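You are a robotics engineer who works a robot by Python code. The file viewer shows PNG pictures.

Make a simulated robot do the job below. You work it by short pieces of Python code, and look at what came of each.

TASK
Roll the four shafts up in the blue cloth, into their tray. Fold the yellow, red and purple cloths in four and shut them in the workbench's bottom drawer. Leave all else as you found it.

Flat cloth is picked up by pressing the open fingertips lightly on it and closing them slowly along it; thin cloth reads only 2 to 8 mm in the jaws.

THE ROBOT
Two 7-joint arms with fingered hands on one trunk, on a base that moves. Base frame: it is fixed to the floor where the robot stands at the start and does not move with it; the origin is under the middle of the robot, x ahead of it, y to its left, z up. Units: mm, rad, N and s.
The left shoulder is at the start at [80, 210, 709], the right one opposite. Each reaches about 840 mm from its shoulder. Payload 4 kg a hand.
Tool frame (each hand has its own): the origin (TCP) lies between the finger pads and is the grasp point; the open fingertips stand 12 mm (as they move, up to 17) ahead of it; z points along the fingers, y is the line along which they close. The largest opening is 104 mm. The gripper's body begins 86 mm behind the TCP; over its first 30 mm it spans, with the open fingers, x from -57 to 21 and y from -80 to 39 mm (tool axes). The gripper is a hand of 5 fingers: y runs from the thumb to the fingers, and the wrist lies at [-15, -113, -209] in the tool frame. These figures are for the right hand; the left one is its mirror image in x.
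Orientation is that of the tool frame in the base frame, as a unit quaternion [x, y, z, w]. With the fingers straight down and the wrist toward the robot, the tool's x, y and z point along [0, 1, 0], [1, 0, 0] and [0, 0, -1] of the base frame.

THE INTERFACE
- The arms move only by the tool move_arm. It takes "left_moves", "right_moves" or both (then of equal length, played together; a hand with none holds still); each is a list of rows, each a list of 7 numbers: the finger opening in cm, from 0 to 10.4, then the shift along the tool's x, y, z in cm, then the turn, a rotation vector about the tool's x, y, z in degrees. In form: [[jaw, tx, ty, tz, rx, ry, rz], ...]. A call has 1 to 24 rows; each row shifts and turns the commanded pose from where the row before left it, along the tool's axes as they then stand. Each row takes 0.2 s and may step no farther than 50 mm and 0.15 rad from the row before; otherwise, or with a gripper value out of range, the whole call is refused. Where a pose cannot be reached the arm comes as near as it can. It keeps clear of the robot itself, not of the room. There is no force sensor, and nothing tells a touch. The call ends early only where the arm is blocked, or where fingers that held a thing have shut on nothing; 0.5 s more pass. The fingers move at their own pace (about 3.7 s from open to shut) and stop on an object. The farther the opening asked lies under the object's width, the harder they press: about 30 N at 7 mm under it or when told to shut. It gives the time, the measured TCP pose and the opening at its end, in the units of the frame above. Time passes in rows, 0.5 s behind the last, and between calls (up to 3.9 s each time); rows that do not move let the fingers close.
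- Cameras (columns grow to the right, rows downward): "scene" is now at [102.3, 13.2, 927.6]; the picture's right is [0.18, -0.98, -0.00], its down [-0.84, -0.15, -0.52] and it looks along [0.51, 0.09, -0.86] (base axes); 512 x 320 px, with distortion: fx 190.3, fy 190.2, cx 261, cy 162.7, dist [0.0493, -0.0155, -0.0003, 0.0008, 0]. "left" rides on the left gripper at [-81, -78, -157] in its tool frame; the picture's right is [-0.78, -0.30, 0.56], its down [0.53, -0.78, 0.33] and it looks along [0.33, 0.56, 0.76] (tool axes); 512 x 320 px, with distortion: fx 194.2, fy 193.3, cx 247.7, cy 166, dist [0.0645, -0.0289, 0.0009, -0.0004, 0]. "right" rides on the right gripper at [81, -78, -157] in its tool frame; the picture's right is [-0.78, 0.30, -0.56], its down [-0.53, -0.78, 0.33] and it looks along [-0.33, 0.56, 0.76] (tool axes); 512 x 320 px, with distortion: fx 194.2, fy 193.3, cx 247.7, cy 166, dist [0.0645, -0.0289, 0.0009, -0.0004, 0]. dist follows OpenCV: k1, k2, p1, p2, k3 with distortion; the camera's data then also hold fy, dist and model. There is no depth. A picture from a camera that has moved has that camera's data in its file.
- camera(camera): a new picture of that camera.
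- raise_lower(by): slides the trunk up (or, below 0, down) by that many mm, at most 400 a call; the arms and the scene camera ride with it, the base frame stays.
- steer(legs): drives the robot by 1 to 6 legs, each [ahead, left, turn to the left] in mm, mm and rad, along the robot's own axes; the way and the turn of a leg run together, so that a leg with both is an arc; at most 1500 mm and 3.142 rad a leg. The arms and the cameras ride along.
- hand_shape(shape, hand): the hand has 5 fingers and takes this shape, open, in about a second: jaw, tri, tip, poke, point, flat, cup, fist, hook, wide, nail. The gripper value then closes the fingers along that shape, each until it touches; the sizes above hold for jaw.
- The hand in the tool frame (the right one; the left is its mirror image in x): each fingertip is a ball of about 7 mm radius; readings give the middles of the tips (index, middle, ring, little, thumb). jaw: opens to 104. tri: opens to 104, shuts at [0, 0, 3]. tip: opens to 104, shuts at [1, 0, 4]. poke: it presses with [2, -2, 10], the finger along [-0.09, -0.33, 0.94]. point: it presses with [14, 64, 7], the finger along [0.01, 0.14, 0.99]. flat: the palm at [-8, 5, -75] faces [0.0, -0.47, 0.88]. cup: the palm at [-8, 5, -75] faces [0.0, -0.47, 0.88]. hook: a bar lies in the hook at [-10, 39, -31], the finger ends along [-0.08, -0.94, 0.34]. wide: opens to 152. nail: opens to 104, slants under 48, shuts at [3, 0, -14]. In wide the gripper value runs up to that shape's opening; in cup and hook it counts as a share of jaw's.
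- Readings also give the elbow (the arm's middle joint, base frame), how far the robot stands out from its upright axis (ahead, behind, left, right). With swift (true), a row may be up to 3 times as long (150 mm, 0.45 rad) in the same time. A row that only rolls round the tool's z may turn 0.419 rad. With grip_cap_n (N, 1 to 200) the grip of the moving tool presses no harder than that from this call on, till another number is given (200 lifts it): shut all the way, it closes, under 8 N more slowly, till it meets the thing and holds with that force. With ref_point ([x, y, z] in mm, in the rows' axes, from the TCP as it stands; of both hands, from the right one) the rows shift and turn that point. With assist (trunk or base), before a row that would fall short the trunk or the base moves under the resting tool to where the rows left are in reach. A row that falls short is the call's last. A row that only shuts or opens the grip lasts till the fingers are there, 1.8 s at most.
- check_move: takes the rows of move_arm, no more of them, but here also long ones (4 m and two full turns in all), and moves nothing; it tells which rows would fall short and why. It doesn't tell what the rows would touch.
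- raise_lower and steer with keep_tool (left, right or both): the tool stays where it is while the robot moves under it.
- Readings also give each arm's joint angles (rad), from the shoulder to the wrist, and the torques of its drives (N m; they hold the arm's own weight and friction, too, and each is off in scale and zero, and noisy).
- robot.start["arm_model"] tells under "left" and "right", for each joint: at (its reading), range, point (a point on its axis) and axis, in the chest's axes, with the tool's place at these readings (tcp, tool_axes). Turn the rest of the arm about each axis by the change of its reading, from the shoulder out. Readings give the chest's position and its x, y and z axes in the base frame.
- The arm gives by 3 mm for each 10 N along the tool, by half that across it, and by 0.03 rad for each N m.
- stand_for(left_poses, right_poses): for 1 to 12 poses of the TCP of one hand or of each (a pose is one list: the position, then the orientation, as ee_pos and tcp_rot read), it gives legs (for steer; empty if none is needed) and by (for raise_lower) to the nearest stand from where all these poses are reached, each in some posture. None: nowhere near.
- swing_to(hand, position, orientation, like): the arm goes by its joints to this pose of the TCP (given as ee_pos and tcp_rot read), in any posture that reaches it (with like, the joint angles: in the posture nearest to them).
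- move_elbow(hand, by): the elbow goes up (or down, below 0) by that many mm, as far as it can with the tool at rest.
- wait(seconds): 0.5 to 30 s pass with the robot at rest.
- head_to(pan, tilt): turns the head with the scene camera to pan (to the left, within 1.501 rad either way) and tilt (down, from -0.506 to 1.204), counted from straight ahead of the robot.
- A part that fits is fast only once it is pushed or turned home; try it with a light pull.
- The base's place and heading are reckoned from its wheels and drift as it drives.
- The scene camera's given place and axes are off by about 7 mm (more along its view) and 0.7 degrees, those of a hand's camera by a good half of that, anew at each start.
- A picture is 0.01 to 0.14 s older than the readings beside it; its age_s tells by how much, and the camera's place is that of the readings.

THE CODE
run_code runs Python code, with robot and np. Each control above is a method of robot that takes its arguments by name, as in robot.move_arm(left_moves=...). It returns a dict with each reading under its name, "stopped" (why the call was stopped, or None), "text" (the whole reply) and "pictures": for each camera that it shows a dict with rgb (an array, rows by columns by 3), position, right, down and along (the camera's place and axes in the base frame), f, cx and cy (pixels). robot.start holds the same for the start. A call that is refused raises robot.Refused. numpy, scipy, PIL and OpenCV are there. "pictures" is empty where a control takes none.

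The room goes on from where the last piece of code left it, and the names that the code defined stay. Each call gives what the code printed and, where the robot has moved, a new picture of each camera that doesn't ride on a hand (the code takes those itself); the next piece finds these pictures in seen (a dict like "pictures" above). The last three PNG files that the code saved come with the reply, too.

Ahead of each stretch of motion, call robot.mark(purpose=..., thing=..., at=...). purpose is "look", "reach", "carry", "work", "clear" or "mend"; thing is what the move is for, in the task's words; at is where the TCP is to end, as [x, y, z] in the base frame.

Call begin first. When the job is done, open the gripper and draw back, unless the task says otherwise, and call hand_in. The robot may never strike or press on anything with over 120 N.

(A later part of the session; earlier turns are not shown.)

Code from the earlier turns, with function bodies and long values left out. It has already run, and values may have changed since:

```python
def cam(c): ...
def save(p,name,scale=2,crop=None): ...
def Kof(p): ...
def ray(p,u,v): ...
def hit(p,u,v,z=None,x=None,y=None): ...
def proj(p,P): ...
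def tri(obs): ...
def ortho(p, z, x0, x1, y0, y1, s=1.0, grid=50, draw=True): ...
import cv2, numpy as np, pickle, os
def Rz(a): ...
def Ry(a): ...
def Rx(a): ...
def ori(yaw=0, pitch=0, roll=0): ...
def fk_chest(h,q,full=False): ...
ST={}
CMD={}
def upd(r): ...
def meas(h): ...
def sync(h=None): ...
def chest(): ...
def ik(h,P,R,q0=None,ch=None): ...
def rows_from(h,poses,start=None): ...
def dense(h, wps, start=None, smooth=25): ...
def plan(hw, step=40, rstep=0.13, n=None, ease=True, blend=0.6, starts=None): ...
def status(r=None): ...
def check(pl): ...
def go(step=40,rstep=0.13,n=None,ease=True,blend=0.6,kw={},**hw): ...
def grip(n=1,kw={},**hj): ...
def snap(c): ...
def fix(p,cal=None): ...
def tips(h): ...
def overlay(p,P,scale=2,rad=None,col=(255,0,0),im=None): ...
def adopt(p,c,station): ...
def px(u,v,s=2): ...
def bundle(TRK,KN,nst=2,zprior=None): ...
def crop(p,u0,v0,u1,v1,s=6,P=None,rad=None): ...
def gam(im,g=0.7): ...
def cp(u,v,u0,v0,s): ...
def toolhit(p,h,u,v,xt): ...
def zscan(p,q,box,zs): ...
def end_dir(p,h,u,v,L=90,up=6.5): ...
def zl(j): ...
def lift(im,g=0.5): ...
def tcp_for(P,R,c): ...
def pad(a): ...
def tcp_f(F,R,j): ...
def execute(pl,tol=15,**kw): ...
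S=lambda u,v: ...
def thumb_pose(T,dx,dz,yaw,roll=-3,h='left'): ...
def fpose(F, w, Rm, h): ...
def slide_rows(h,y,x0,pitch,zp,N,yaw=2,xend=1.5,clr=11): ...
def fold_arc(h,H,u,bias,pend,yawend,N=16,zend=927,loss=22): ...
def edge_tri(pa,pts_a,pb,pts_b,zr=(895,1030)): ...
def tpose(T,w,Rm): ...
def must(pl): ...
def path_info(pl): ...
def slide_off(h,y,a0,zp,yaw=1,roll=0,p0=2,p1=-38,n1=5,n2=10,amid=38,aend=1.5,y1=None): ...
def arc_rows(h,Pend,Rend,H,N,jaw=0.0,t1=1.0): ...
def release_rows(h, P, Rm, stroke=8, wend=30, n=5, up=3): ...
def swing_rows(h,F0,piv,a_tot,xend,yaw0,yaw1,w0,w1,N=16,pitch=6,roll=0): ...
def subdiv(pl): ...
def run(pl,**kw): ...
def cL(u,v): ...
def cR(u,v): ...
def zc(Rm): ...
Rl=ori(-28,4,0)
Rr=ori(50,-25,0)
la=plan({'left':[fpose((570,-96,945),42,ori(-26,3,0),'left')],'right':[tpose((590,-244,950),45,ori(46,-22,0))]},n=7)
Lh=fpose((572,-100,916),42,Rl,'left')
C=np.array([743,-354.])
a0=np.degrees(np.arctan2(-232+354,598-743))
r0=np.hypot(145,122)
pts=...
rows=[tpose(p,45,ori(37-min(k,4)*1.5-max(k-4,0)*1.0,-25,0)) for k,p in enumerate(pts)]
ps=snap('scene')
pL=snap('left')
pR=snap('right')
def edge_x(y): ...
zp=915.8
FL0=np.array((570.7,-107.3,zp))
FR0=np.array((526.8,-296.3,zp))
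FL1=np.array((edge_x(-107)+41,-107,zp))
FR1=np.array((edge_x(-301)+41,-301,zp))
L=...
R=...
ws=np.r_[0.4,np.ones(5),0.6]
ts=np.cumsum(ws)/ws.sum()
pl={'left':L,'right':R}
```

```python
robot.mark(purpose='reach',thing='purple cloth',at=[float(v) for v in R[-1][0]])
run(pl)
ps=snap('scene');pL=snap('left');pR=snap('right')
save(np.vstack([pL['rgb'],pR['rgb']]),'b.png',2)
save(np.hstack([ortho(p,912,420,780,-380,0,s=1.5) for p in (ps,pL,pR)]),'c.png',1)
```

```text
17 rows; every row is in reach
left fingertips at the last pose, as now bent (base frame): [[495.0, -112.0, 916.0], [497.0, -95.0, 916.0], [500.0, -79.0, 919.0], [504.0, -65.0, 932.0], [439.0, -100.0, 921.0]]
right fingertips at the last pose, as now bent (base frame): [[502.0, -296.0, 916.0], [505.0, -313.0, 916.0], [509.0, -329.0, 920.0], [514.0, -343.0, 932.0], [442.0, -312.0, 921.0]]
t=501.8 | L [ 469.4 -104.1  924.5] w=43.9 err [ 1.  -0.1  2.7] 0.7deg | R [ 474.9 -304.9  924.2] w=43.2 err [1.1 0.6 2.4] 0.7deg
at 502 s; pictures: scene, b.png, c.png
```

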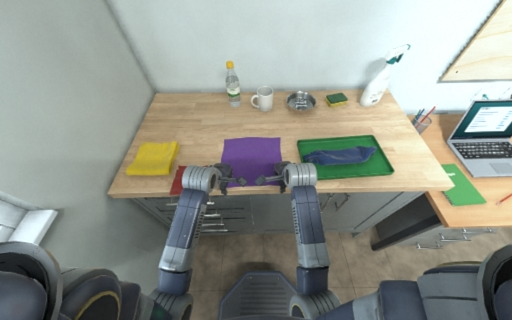

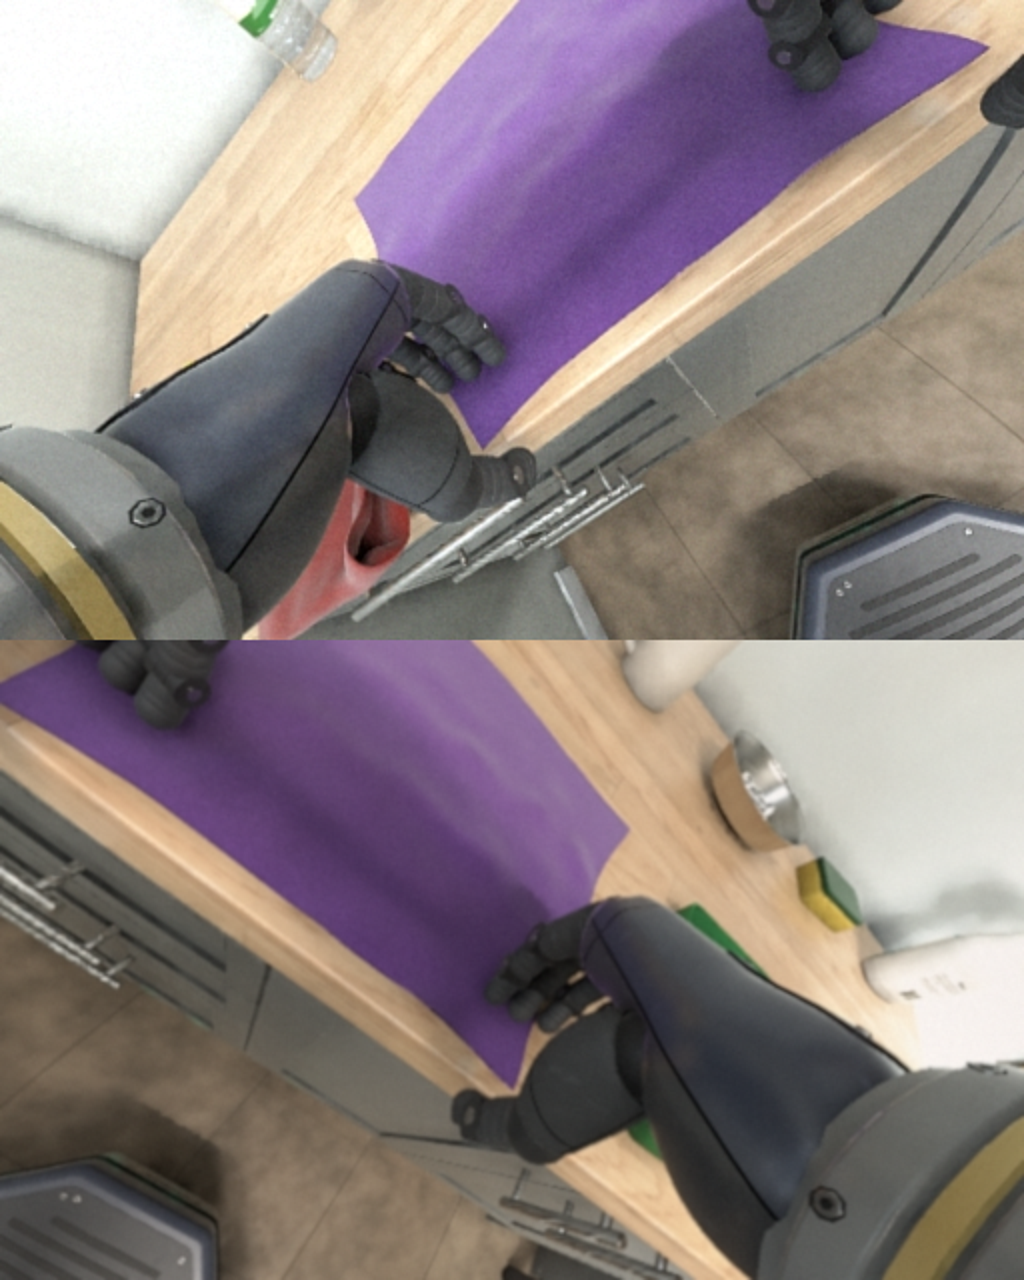

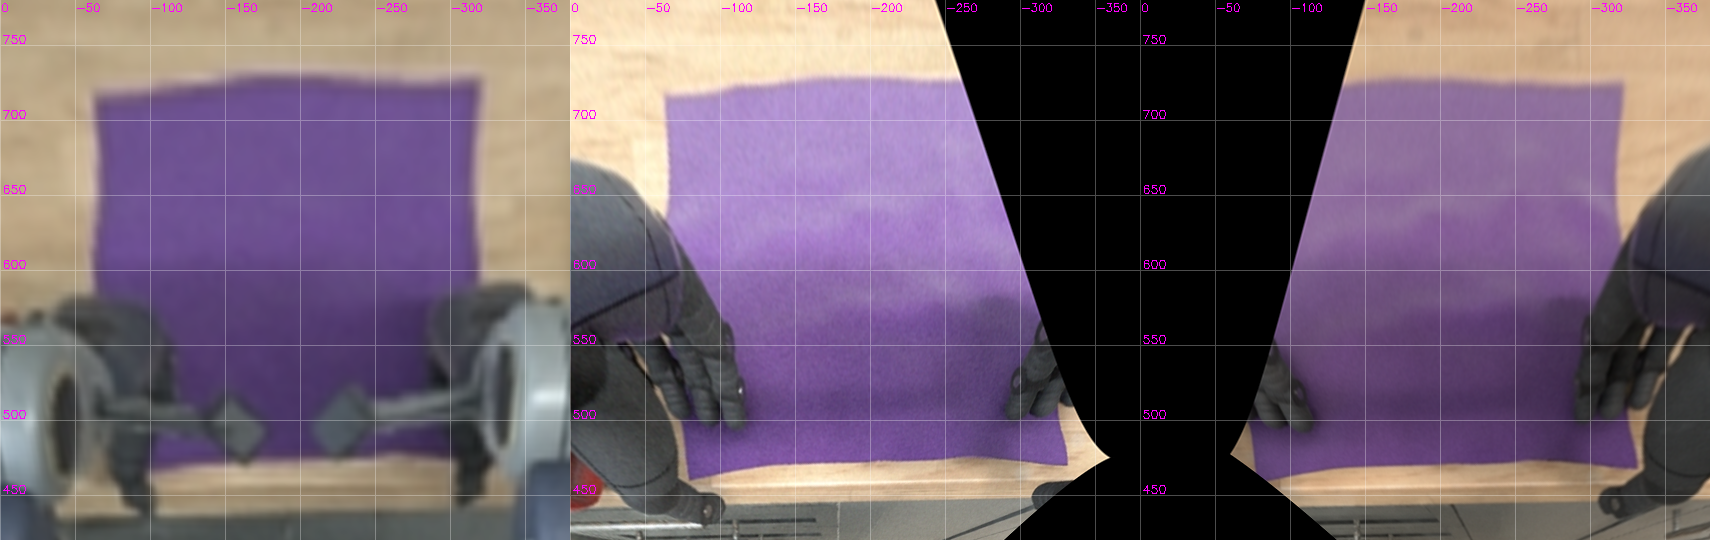

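```python
pl={'left':slide_off('left',-107,41,915.8,yaw=-6,roll=0,p0=4,p1=-38),'right':slide_off('right',-301,41,915.8,yaw=8,roll=0,p0=4,p1=-38)}
robot.mark(purpose='reach',thing='purple cloth',at=[float(v) for v in pl['right'][-1][0]])
run(pl)
ps=snap('scene');pL=snap('left');pR=snap('right')
save(np.vstack([pL['rgb'],pR['rgb']]),'b.png',2)
save(ortho(ps,912,380,760,-380,0,s=2),'c.png',1)
print(ST['left_fingertips'],ST['right_fingertips'])
```

```text
18 rows; every row is in reach
left fingertips at the last pose, as now bent (base frame): [[472.0, -115.0, 934.0], [475.0, -98.0, 935.0], [475.0, -81.0, 937.0], [470.0, -66.0, 949.0], [427.0, -104.0, 899.0]]
right fingertips at the last pose, as now bent (base frame): [[479.0, -293.0, 935.0], [480.0, -310.0, 934.0], [482.0, -327.0, 939.0], [478.0, -343.0, 949.0], [433.0, -306.0, 899.0]]
t=506.0 | L [ 448.  -107.7  920.8] w=0.0 err [-0.1 -1.6  0.7] 0.3deg | R [ 453.  -302.8  920.5] w=0.0 err [-0.3 -0.6  0.4] 0.2deg 
[[-4.9, 3.6, 3.8], [10.7, 3.1, 3.5], [28.2, -1.0, 0.1], [42.8, 2.0, -11.9], [0.5, -6.8, 4.5]] [[1.2, 7.1, 4.7], [-11.1, 2.6, 4.1], [-28.6, -0.2, 0.0], [-43.1, 2.2, -13.4], [-1.0, -4.6, 3.8]]
at 506 s; pictures: scene, b.png, c.png
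```

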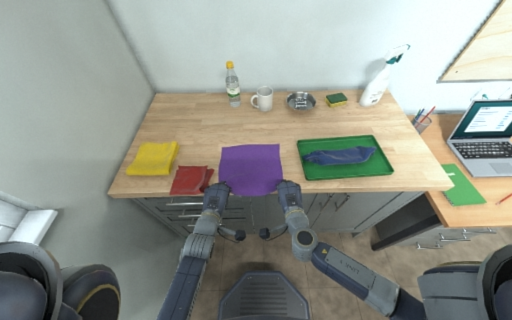

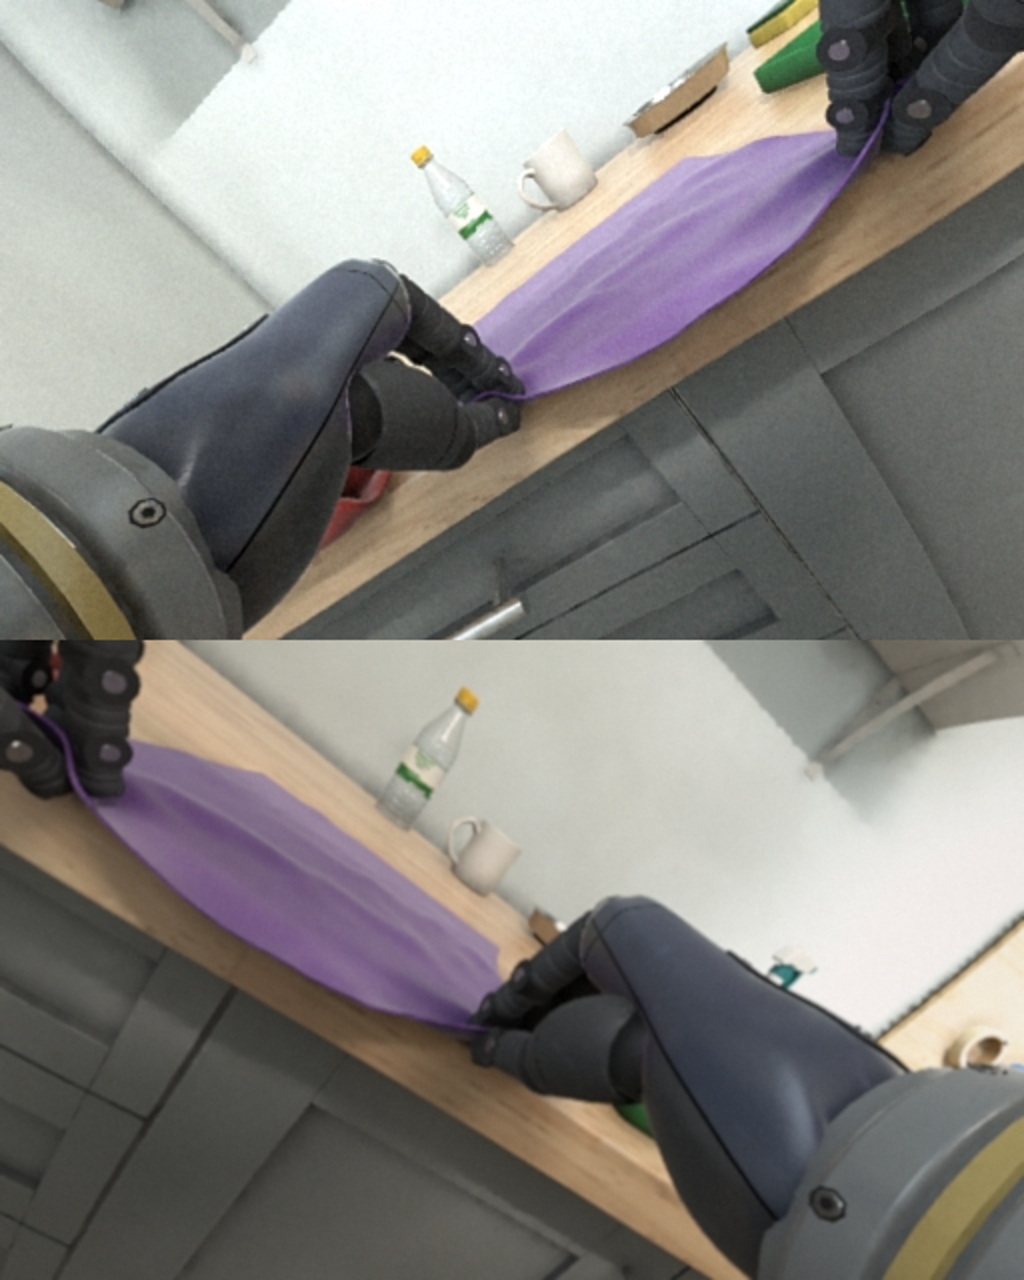

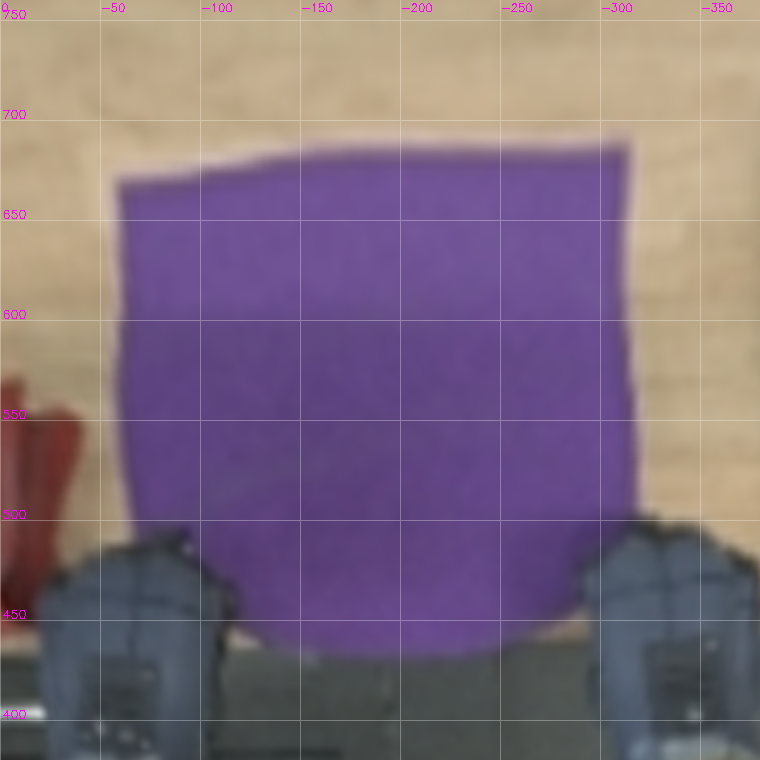

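```python
PL=np.array((640,-88,923.));PR=np.array((652,-284,923.))
RL=ori(1,8,-5);RR=ori(5,8,5)
pl={'left':arc_rows('left',PL,RL,88,16,t1=0.92),'right':arc_rows('right',PR,RR,88,16,t1=0.92)}
robot.mark(purpose='work',thing='purple cloth',at=list(PR))
run(pl)
ps=snap('scene');pL=snap('left');pR=snap('right')
save(np.vstack([pL['rgb'],pR['rgb']]),'b.png',2)
save(np.hstack([ortho(p,912,480,760,-380,0,s=1.5) for p in (ps,pL,pR)]),'c.png',1)
```

```text
16 rows; every row is in reach
left fingertips at the last pose, as now bent (base frame): [[635.0, -97.0, 940.0], [634.0, -78.0, 940.0], [630.0, -61.0, 943.0], [634.0, -46.0, 953.0], [625.0, -90.0, 941.0]]
right fingertips at the last pose, as now bent (base frame): [[649.0, -277.0, 940.0], [648.0, -297.0, 939.0], [646.0, -313.0, 942.0], [651.0, -329.0, 954.0], [642.0, -284.0, 942.0]]
t=510.6 | L [631.6 -89.4 945. ] w=0.0 err [ 0.2 -0.6  0.2] 0.2deg | R [ 644.8 -285.7  944.5] w=0.0 err [ 1.7 -0.9 -0.3] 0.2deg
at 511 s; pictures: scene, b.png, c.png
```

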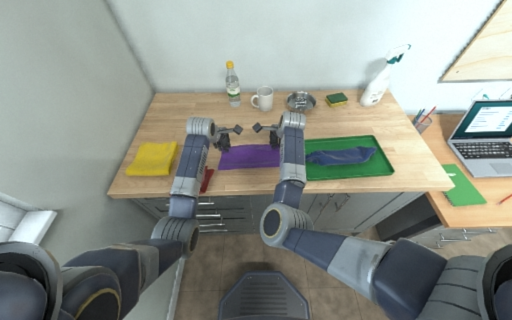

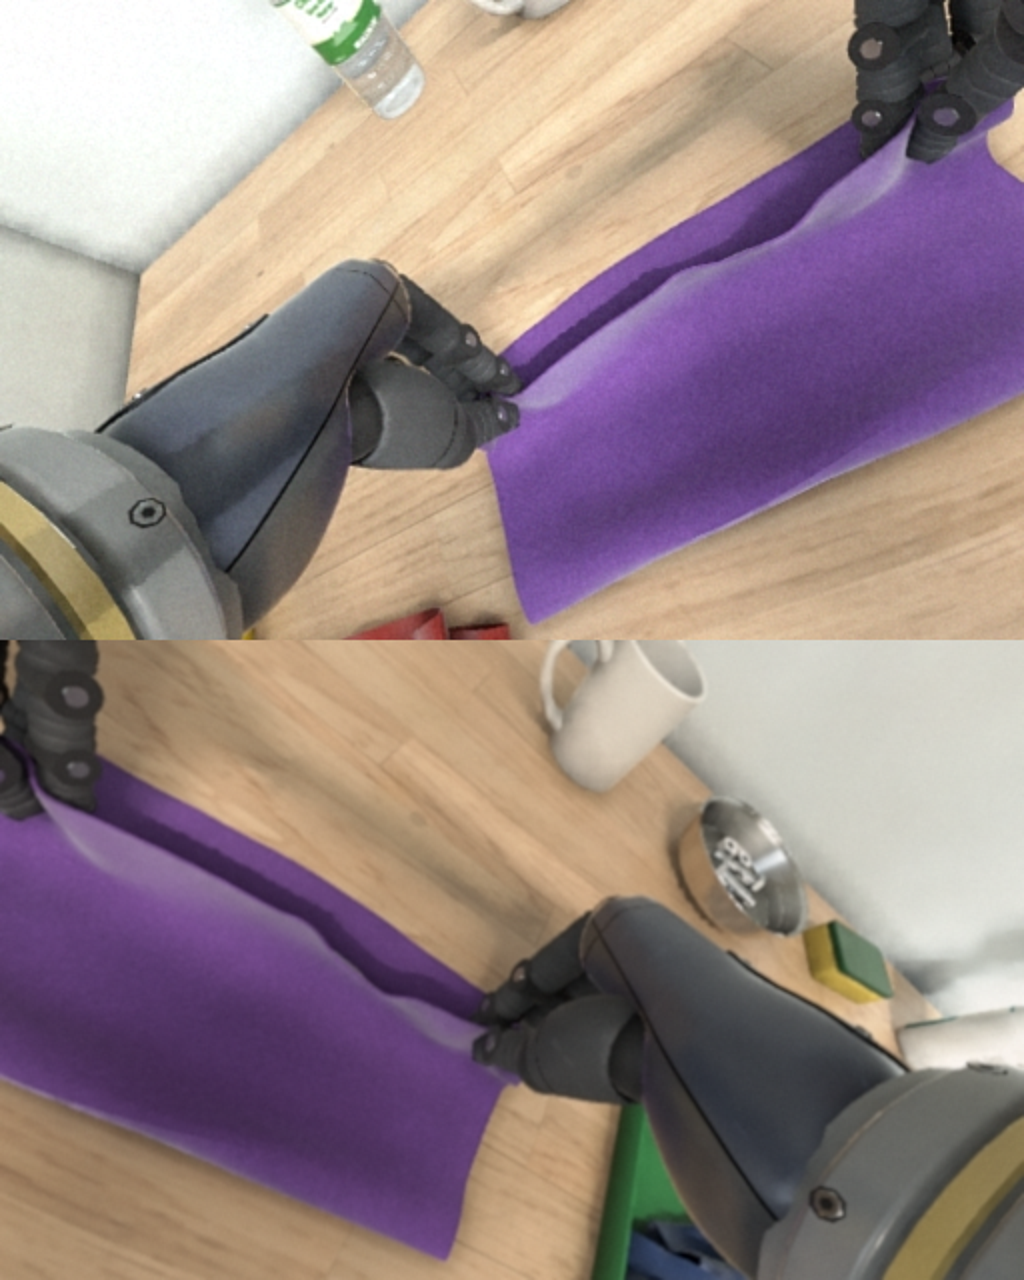

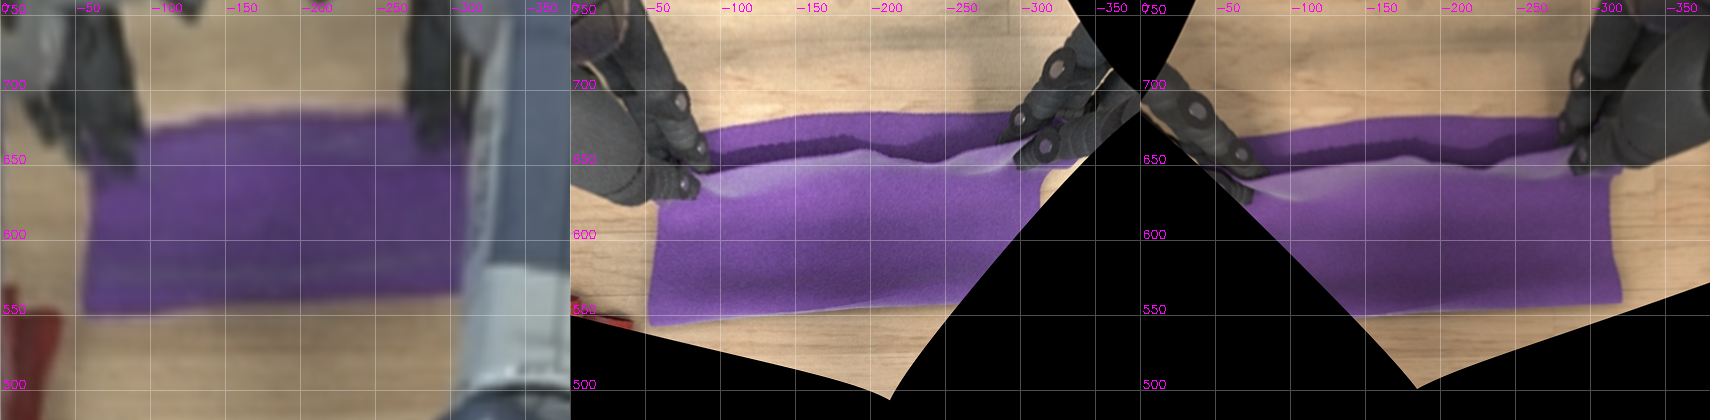

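```python
PL=np.array((642,-88,926.));PR=np.array((653,-284,926.))
pl={}
for h,P,Rm in (('left',PL,RL),('right',PR,RR)):
    P0=CMD[h][0]
    rows=[(P0+(P-P0)*0.6,Rm,0.0),(P,Rm,0.0)]
    yaw,roll=(1,-5) if h=='left' else (5,5)
    T=P+Rm@np.array([0,-8.5,3.4])
    for dx,dz,w,p in [(0,0.5,12,6),(1,1,20,4),(3,1.5,29,2),(5,2,38,0),(7,4,46,-1),(8,12,48,-1),(8,28,48,-1)]:
        rows.append(tpose(T+[dx,0,dz],w,ori(yaw,p,roll*0.6)))
    pl[h]=rows
    print(T,[np.round(r[0]+r[1]@np.array([0,r[2]*5+7.3,4]),1)[[0,2]].tolist() for r in rows])
robot.mark(purpose='work',thing='purple cloth',at=[float(v) for v in pl['right'][-1][0]])
run(pl)
ps=snap('scene');pL=snap('left');pR=snap('right')
save(np.vstack([pL['rgb'],pR['rgb']]),'b.png',2)
save(np.hstack([ortho(p,914,480,760,-380,0,s=1.5) for p in (ps,pL,pR)]),'c.png',1)
```

```text
[633.118 -88.451 923.829] [[644.5, 928.5], [648.7, 921.0], [660.7, 920.8], [669.8, 921.7], [680.9, 923.2], [691.9, 925.2], [701.9, 928.3], [704.9, 936.3], [704.9, 952.3]]
[ 644.119 -284.479  923.829] [[655.7, 928.5], [659.6, 921.0], [671.6, 920.8], [680.7, 921.7], [691.7, 923.2], [702.7, 925.2], [712.7, 928.3], [715.7, 936.3], [715.7, 952.3]]
9 rows; every row is in reach
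left fingertips at the last pose, as now bent (base frame): [[678.0, -96.0, 951.0], [675.0, -77.0, 951.0], [672.0, -60.0, 954.0], [675.0, -45.0, 966.0], [669.0, -89.0, 953.0]]
right fingertips at the last pose, as now bent (base frame): [[692.0, -274.0, 951.0], [688.0, -294.0, 950.0], [688.0, -310.0, 954.0], [691.0, -326.0, 967.0], [684.0, -281.0, 953.0]]
t=513.1 | L [673.5 -88.1 955.9] w=47.2 err [-0.  -0.4  0.1] 0.2deg | R [ 684.9 -282.2  955.1] w=46.8 err [ 0.5 -0.4 -0.7] 0.2deg
at 513 s; pictures: scene, b.png, c.png
```

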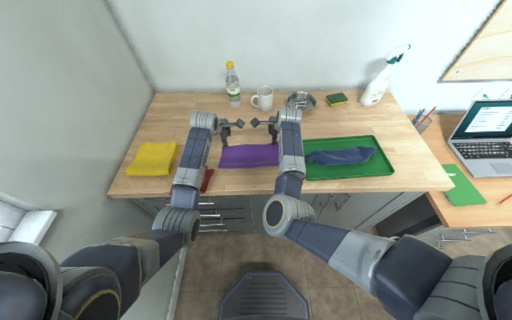

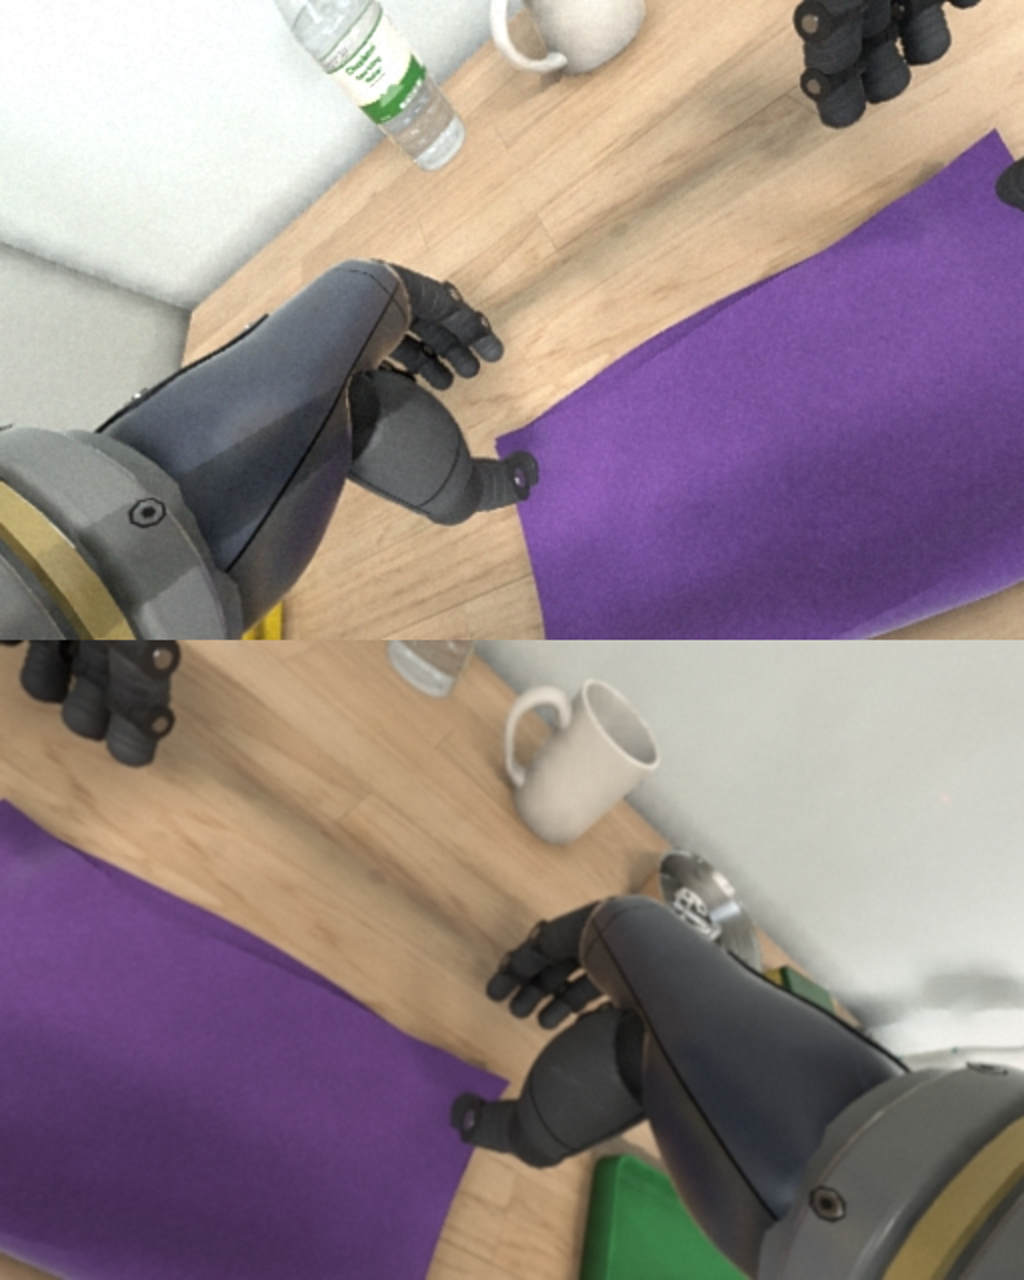

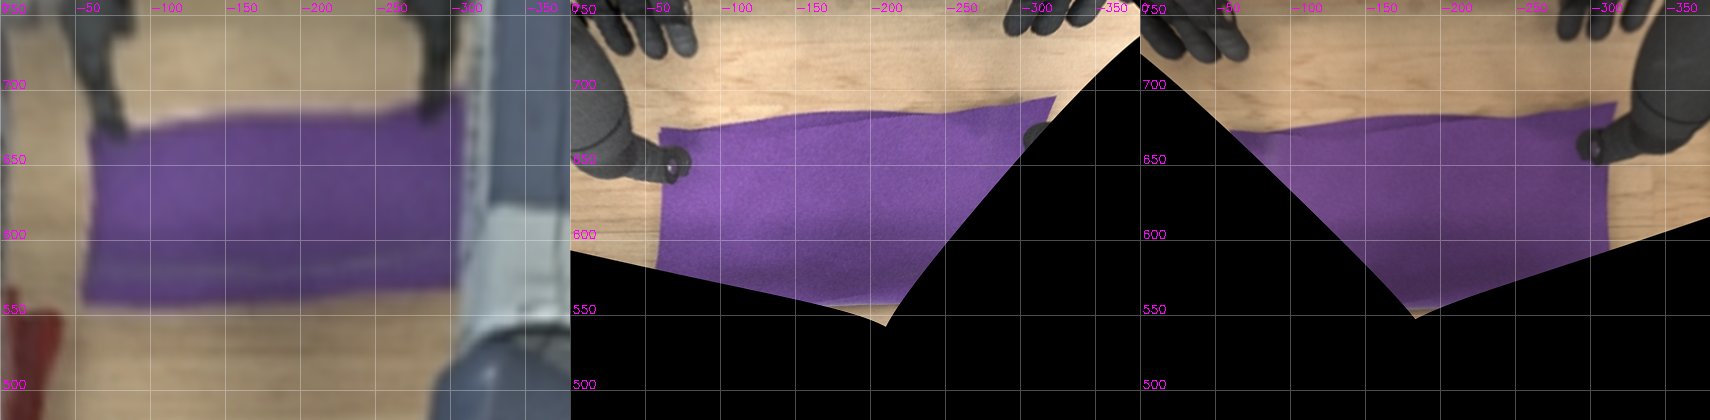

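```python
y0=-84;zp=917.5
F0=np.array((630,-94,zp))
app=plan({'left':[fpose((640,-92,950),44,ori(-65,4,-1),'left'),fpose((630,-94,931),42,ori(y0,6,-2),'left')]},n=13)['left']
dn=[fpose(F0+[0,0,4],42,ori(y0,6,-2),'left'),fpose(F0,42,ori(y0,6,-2),'left')]
sw=swing_rows('left',F0,(630,-205),90,edge_x(-205)+42,y0,y0+88,42,46,N=16,pitch=6,roll=-2)
pr=plan({'right':[(np.array((670,-340,1000.)),ori(20,-6),4.5),(np.array((620,-470,1020.)),ori(50,-12),4.5)]},n=9)['right']
L=app+dn+sw
pl={'left':L,'right':pr+[pr[-1]]*(len(L)-len(pr))}
for P,R_,j in app[::2]: print(np.round(P+R_@np.array([0,j*5+7.3,4])),np.round(P+R_@np.array([0,-j*5-8.5,3.4])))
robot.mark(purpose='work',thing='purple cloth',at=[float(v) for v in sw[-1][0]])
run(pl)
ps=snap('scene');pL=snap('left');pR=snap('right')
save(np.vstack([pL['rgb'],pR['rgb']]),'b.png',2)
save(np.hstack([ortho(p,914,420,760,-380,0,s=1.5) for p in (ps,pL,pR)]),'c.png',1)
```

```text
[702. -88. 952.] [639. -85. 952.]
[691. -91. 952.] [631. -73. 952.]
[677. -93. 951.] [624. -61. 953.]
[663. -93. 951.] [620. -50. 954.]
[647. -93. 950.] [616. -41. 954.]
[636. -93. 942.] [619. -37. 947.]
[630. -94. 931.] [624. -37. 938.]
31 rows; every row is in reach
left fingertips at the last pose, as now bent (base frame): [[502.0, -211.0, 917.0], [501.0, -194.0, 917.0], [500.0, -177.0, 920.0], [503.0, -162.0, 931.0], [439.0, -209.0, 925.0]]
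right fingertips at the last pose, as now bent (base frame): [[636.0, -443.0, 1022.0], [649.0, -454.0, 1022.0], [662.0, -465.0, 1027.0], [674.0, -475.0, 1039.0], [601.0, -494.0, 1010.0]]
t=517.4 | L [622.1 -68.2 927.1] w=40.7 err [ 2.1 -2.1  2.7] 0.4deg | R [ 621.  -470.6 1019.8] w=46.1 err [ 1.  -0.6 -0.2] 0.2deg 
t=520.7 | L [ 472.7 -208.1  926.6] w=45.7 err [ 1.5 -1.2  2. ] 0.5deg | R [ 621.2 -470.8 1019.5] w=46.1 err [ 1.2 -0.8 -0.5] 0.2deg
at 521 s; pictures: scene, b.png, c.png
```

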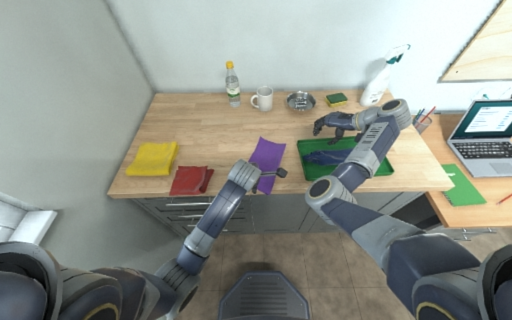

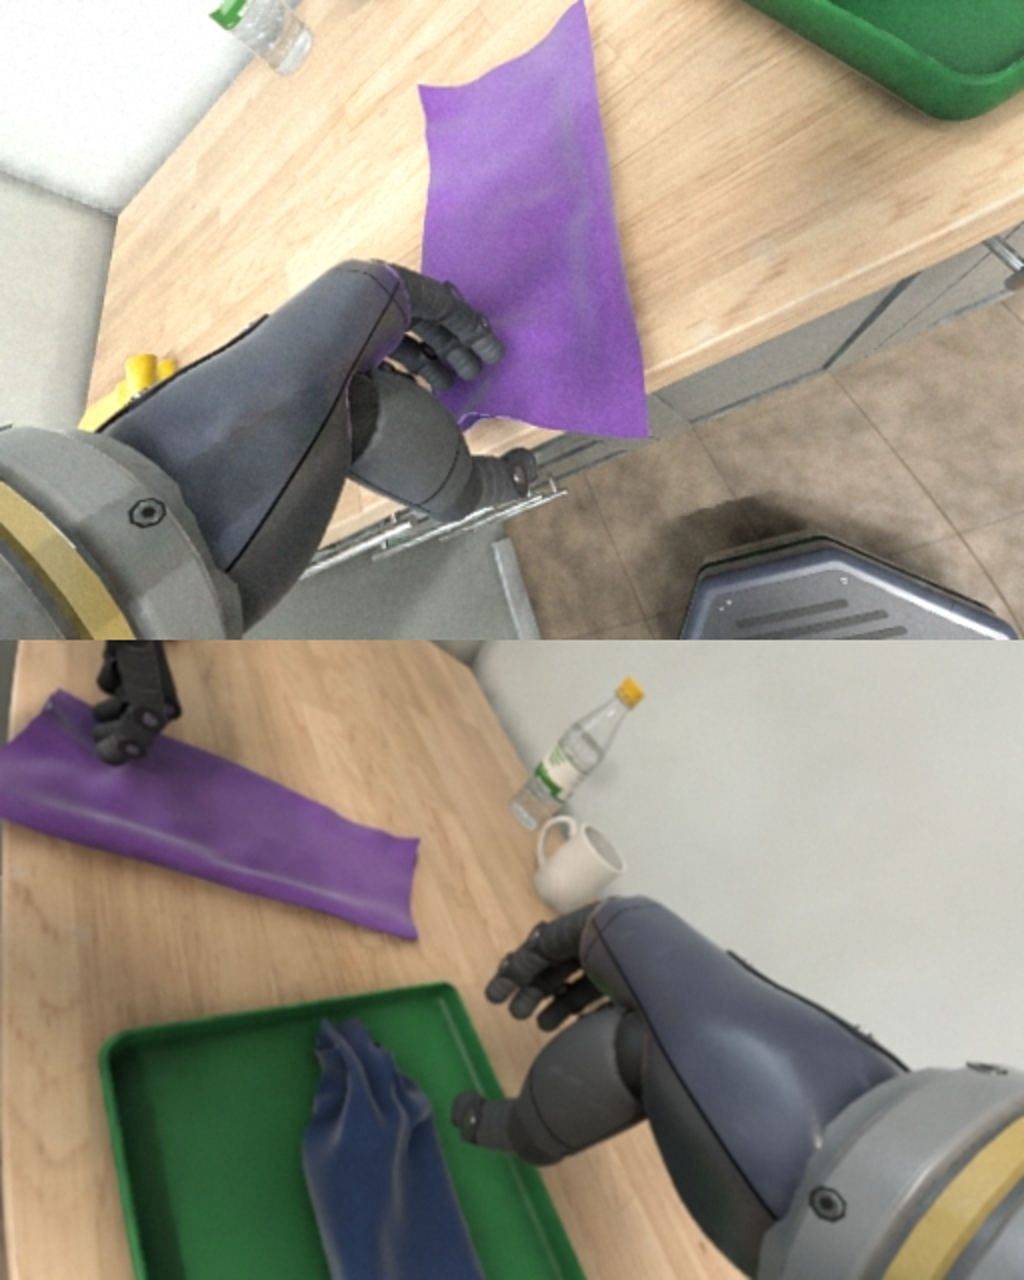

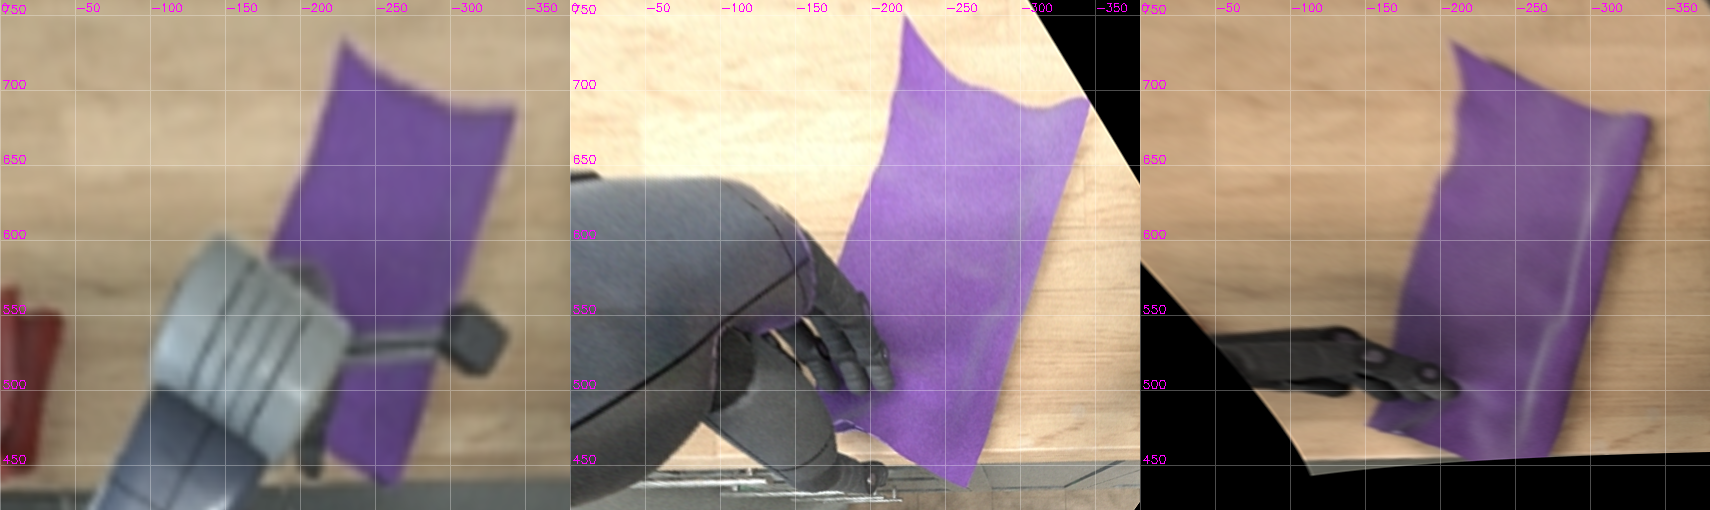

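```python
ws=np.r_[0.5,np.ones(3),0.5];ts=np.cumsum(ws)/ws.sum()
Fa=np.array((edge_x(-205)+42,-205,917.5));Fb=np.array((edge_x(-252)+42,-252,917.5))
rows=[fpose(Fa+(Fb-Fa)*t,46,ori(4,6,-2),'left') for t in ts]
robot.mark(purpose='work',thing='purple cloth',at=[float(v) for v in rows[-1][0]])
run({'left':rows})
ps=snap('scene');pL=snap('left');pR=snap('right')
save(np.vstack([pL['rgb'],pR['rgb']]),'b.png',2)
save(np.hstack([ortho(p,914,420,760,-400,-100,s=1.9) for p in (ps,pL,pR)]),'c.png',1)
```

```text
5 rows; every row is in reach
left fingertips at the last pose, as now bent (base frame): [[502.0, -258.0, 918.0], [501.0, -241.0, 916.0], [500.0, -224.0, 920.0], [502.0, -209.0, 931.0], [442.0, -256.0, 924.0]]
t=522.0 | L [ 473.8 -255.3  926.4] w=45.7 err [ 1.3 -1.4  1.8] 0.5deg | R [ 621.  -470.7 1019.7] w=46.1 err [ 1.  -0.7 -0.3] 0.2deg
at 522 s; pictures: scene, b.png, c.png
```

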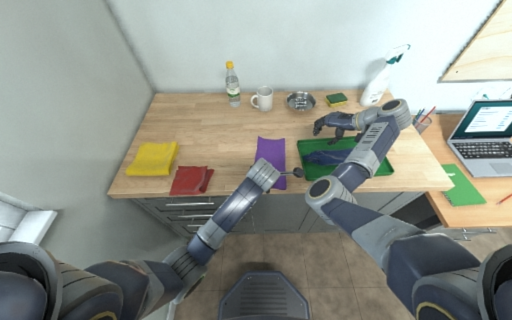

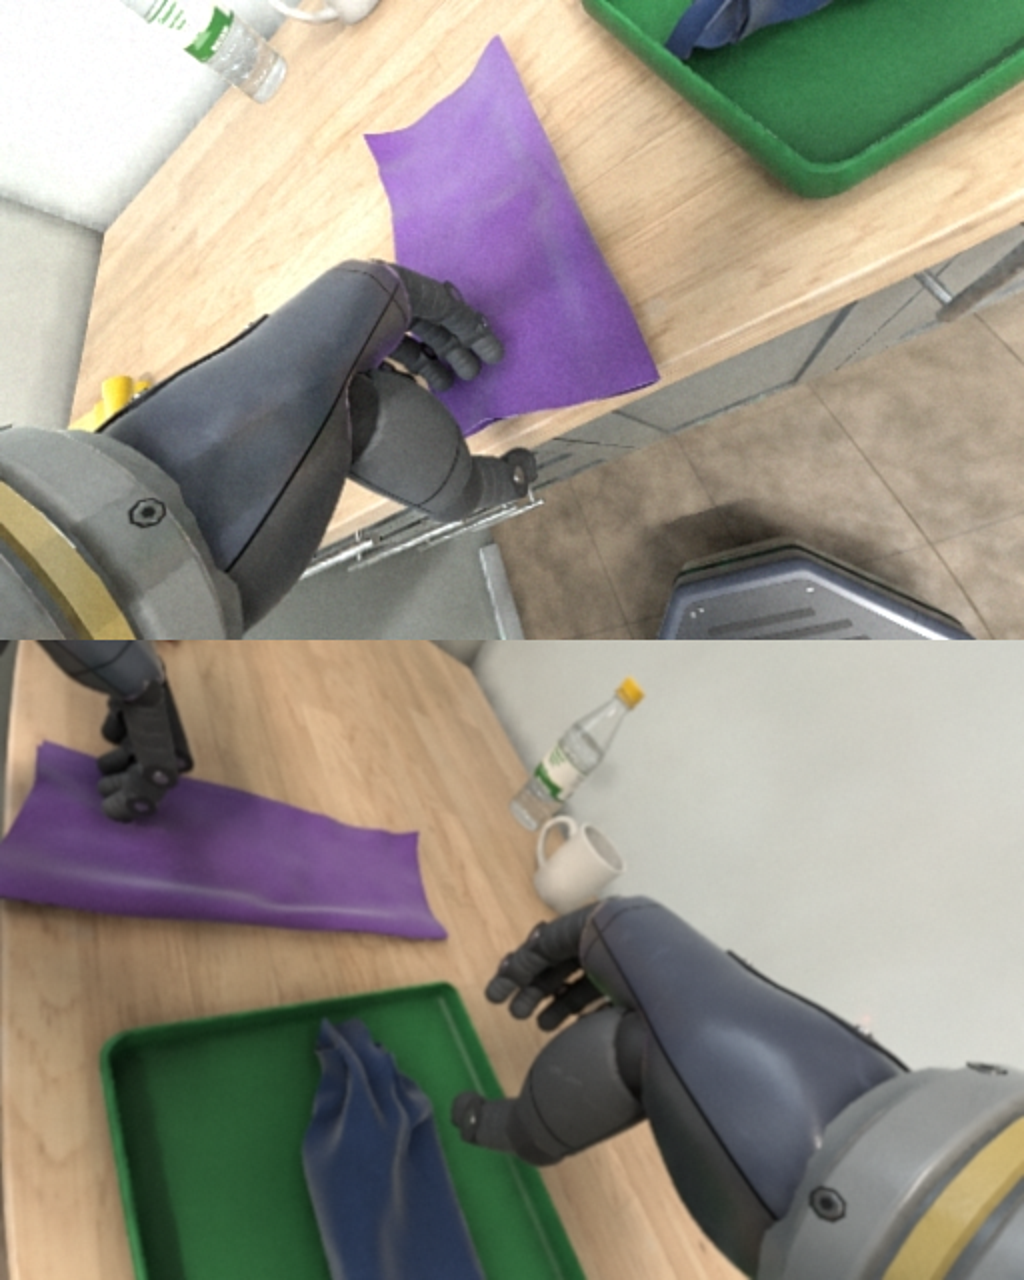

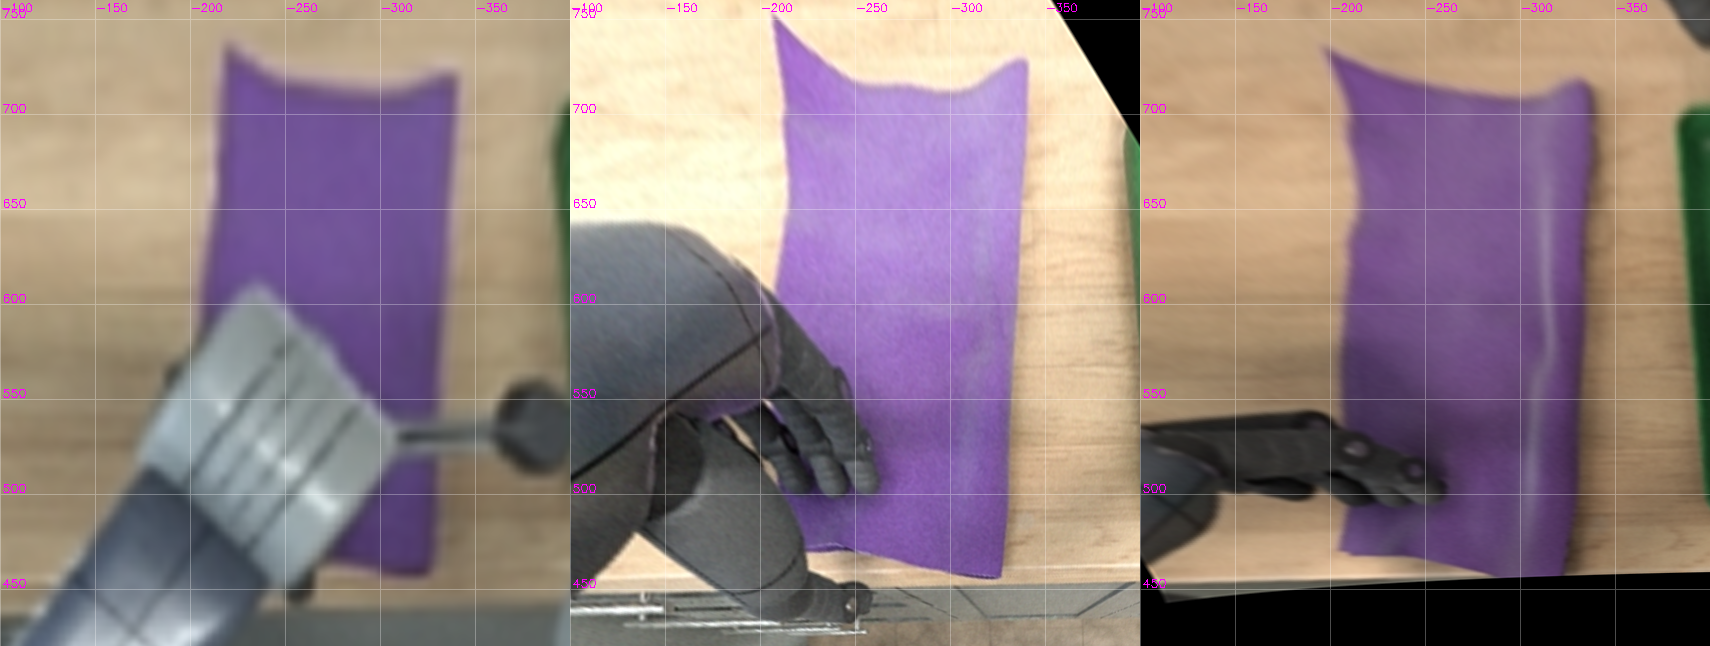

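```python
so=slide_off('left',-252,42,917.5,yaw=4,roll=-2,p0=6,p1=-38)
robot.mark(purpose='reach',thing='purple cloth',at=[float(v) for v in so[-1][0]])
run({'left':so})
ps=snap('scene');pL=snap('left');pR=snap('right')
save(crop(pL,180,100,360,280,5),'a.png',1)
save(np.hstack([ortho(p,914,400,740,-400,-100,s=1.9) for p in (ps,pR)]),'c.png',1)
print(ST['left_fingertips'])
```

```text
23 rows; every row is in reach
left fingertips at the last pose, as now bent (base frame): [[477.0, -257.0, 936.0], [477.0, -240.0, 935.0], [474.0, -223.0, 938.0], [467.0, -209.0, 948.0], [430.0, -254.0, 899.0]]
t=526.8 | L [ 451.6 -253.5  920. ] w=0.0 err [-0.4 -1.  -1.8] 0.4deg | R [ 621.2 -470.8 1019.5] w=46.1 err [ 1.2 -0.8 -0.5] 0.2deg 
[[-6.8, 7.4, 5.8], [11.7, 6.1, 5.5], [27.3, -0.2, 1.0], [43.0, 0.3, -12.3], [0.2, -7.3, 3.7]]
at 527 s; pictures: scene, a.png, c.png
```

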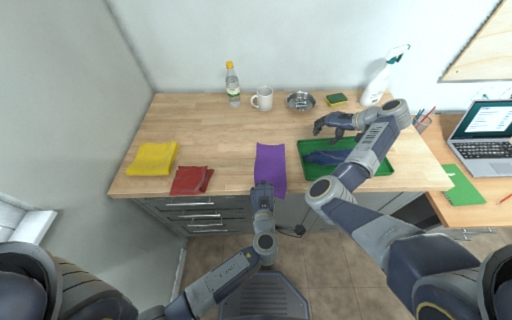

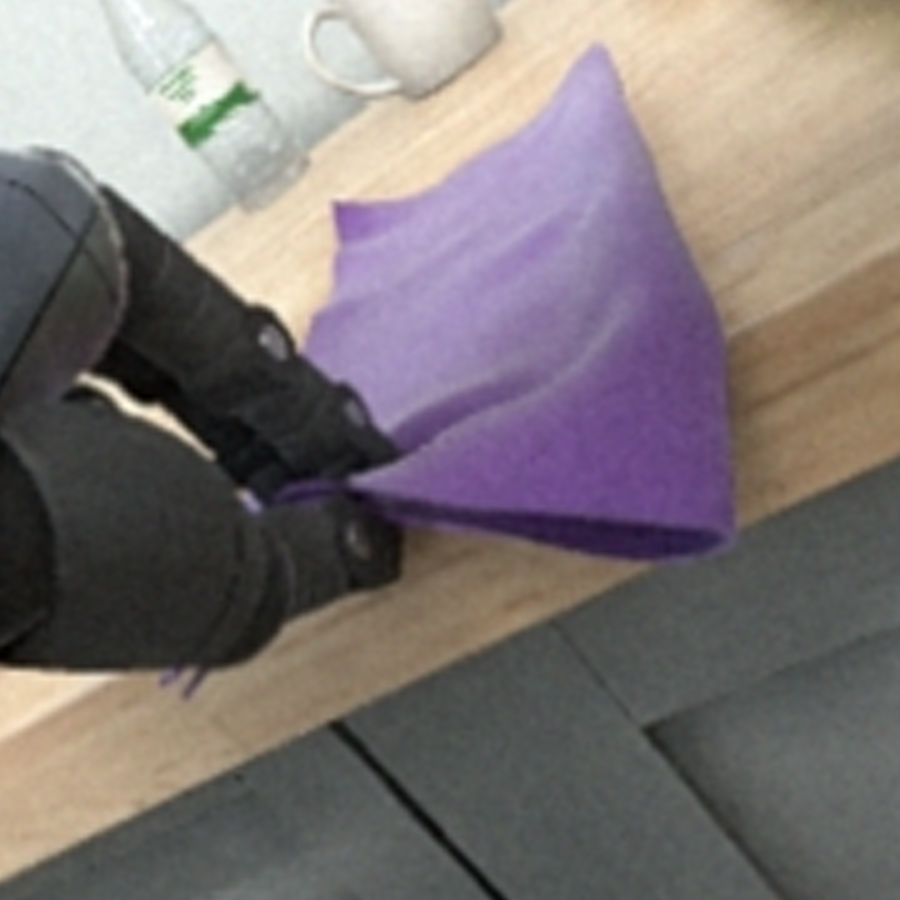

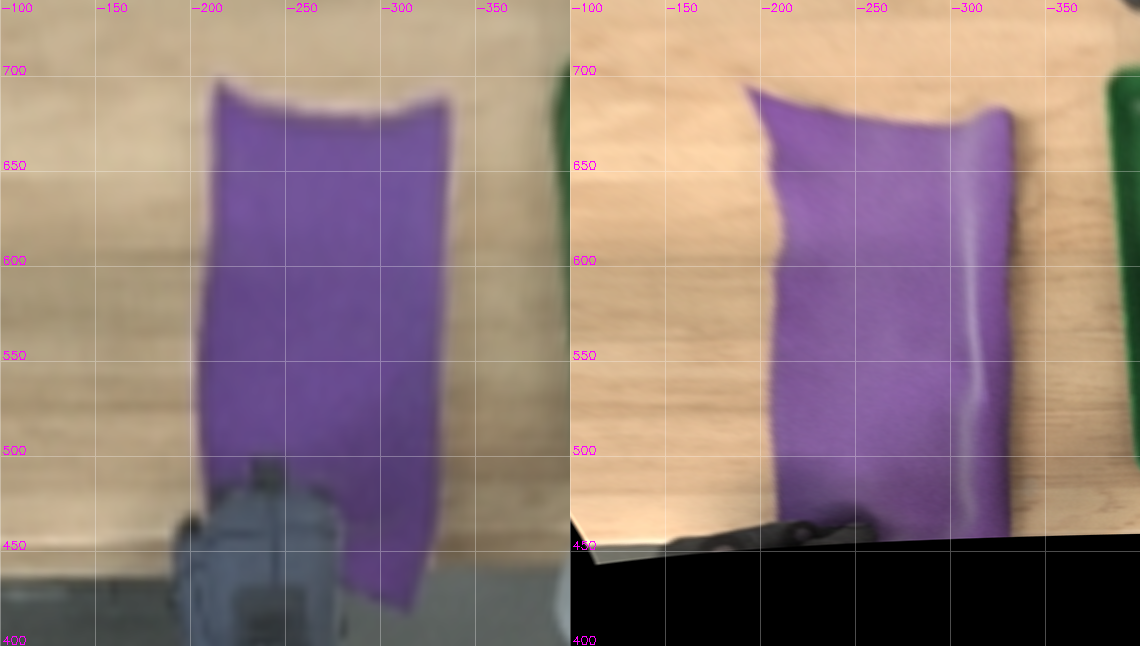

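```python
Pend=(643,-259,929);Rend=ori(-7,10,0)
ar=arc_rows('left',Pend,Rend,82,15,t1=0.92)
robot.mark(purpose='work',thing='purple cloth',at=list(Pend))
run({'left':ar})
ps=snap('scene');pL=snap('left');pR=snap('right')
save(crop(pL,165,110,415,320,4),'a.png',1)
save(crop(pR,85,20,235,160,6),'b.png',1)
```

```text
15 rows; every row is in reach
left fingertips at the last pose, as now bent (base frame): [[640.0, -266.0, 942.0], [640.0, -249.0, 942.0], [637.0, -232.0, 947.0], [641.0, -216.0, 960.0], [627.0, -258.0, 944.0]]
t=531.0 | L [ 634.6 -258.9  947.4] w=0.0 err [ 0.1 -0.2 -1.7] 0.3deg | R [ 621.3 -470.9 1019.4] w=46.1 err [ 1.3 -0.9 -0.6] 0.2deg
at 531 s; pictures: scene, a.png, b.png
```

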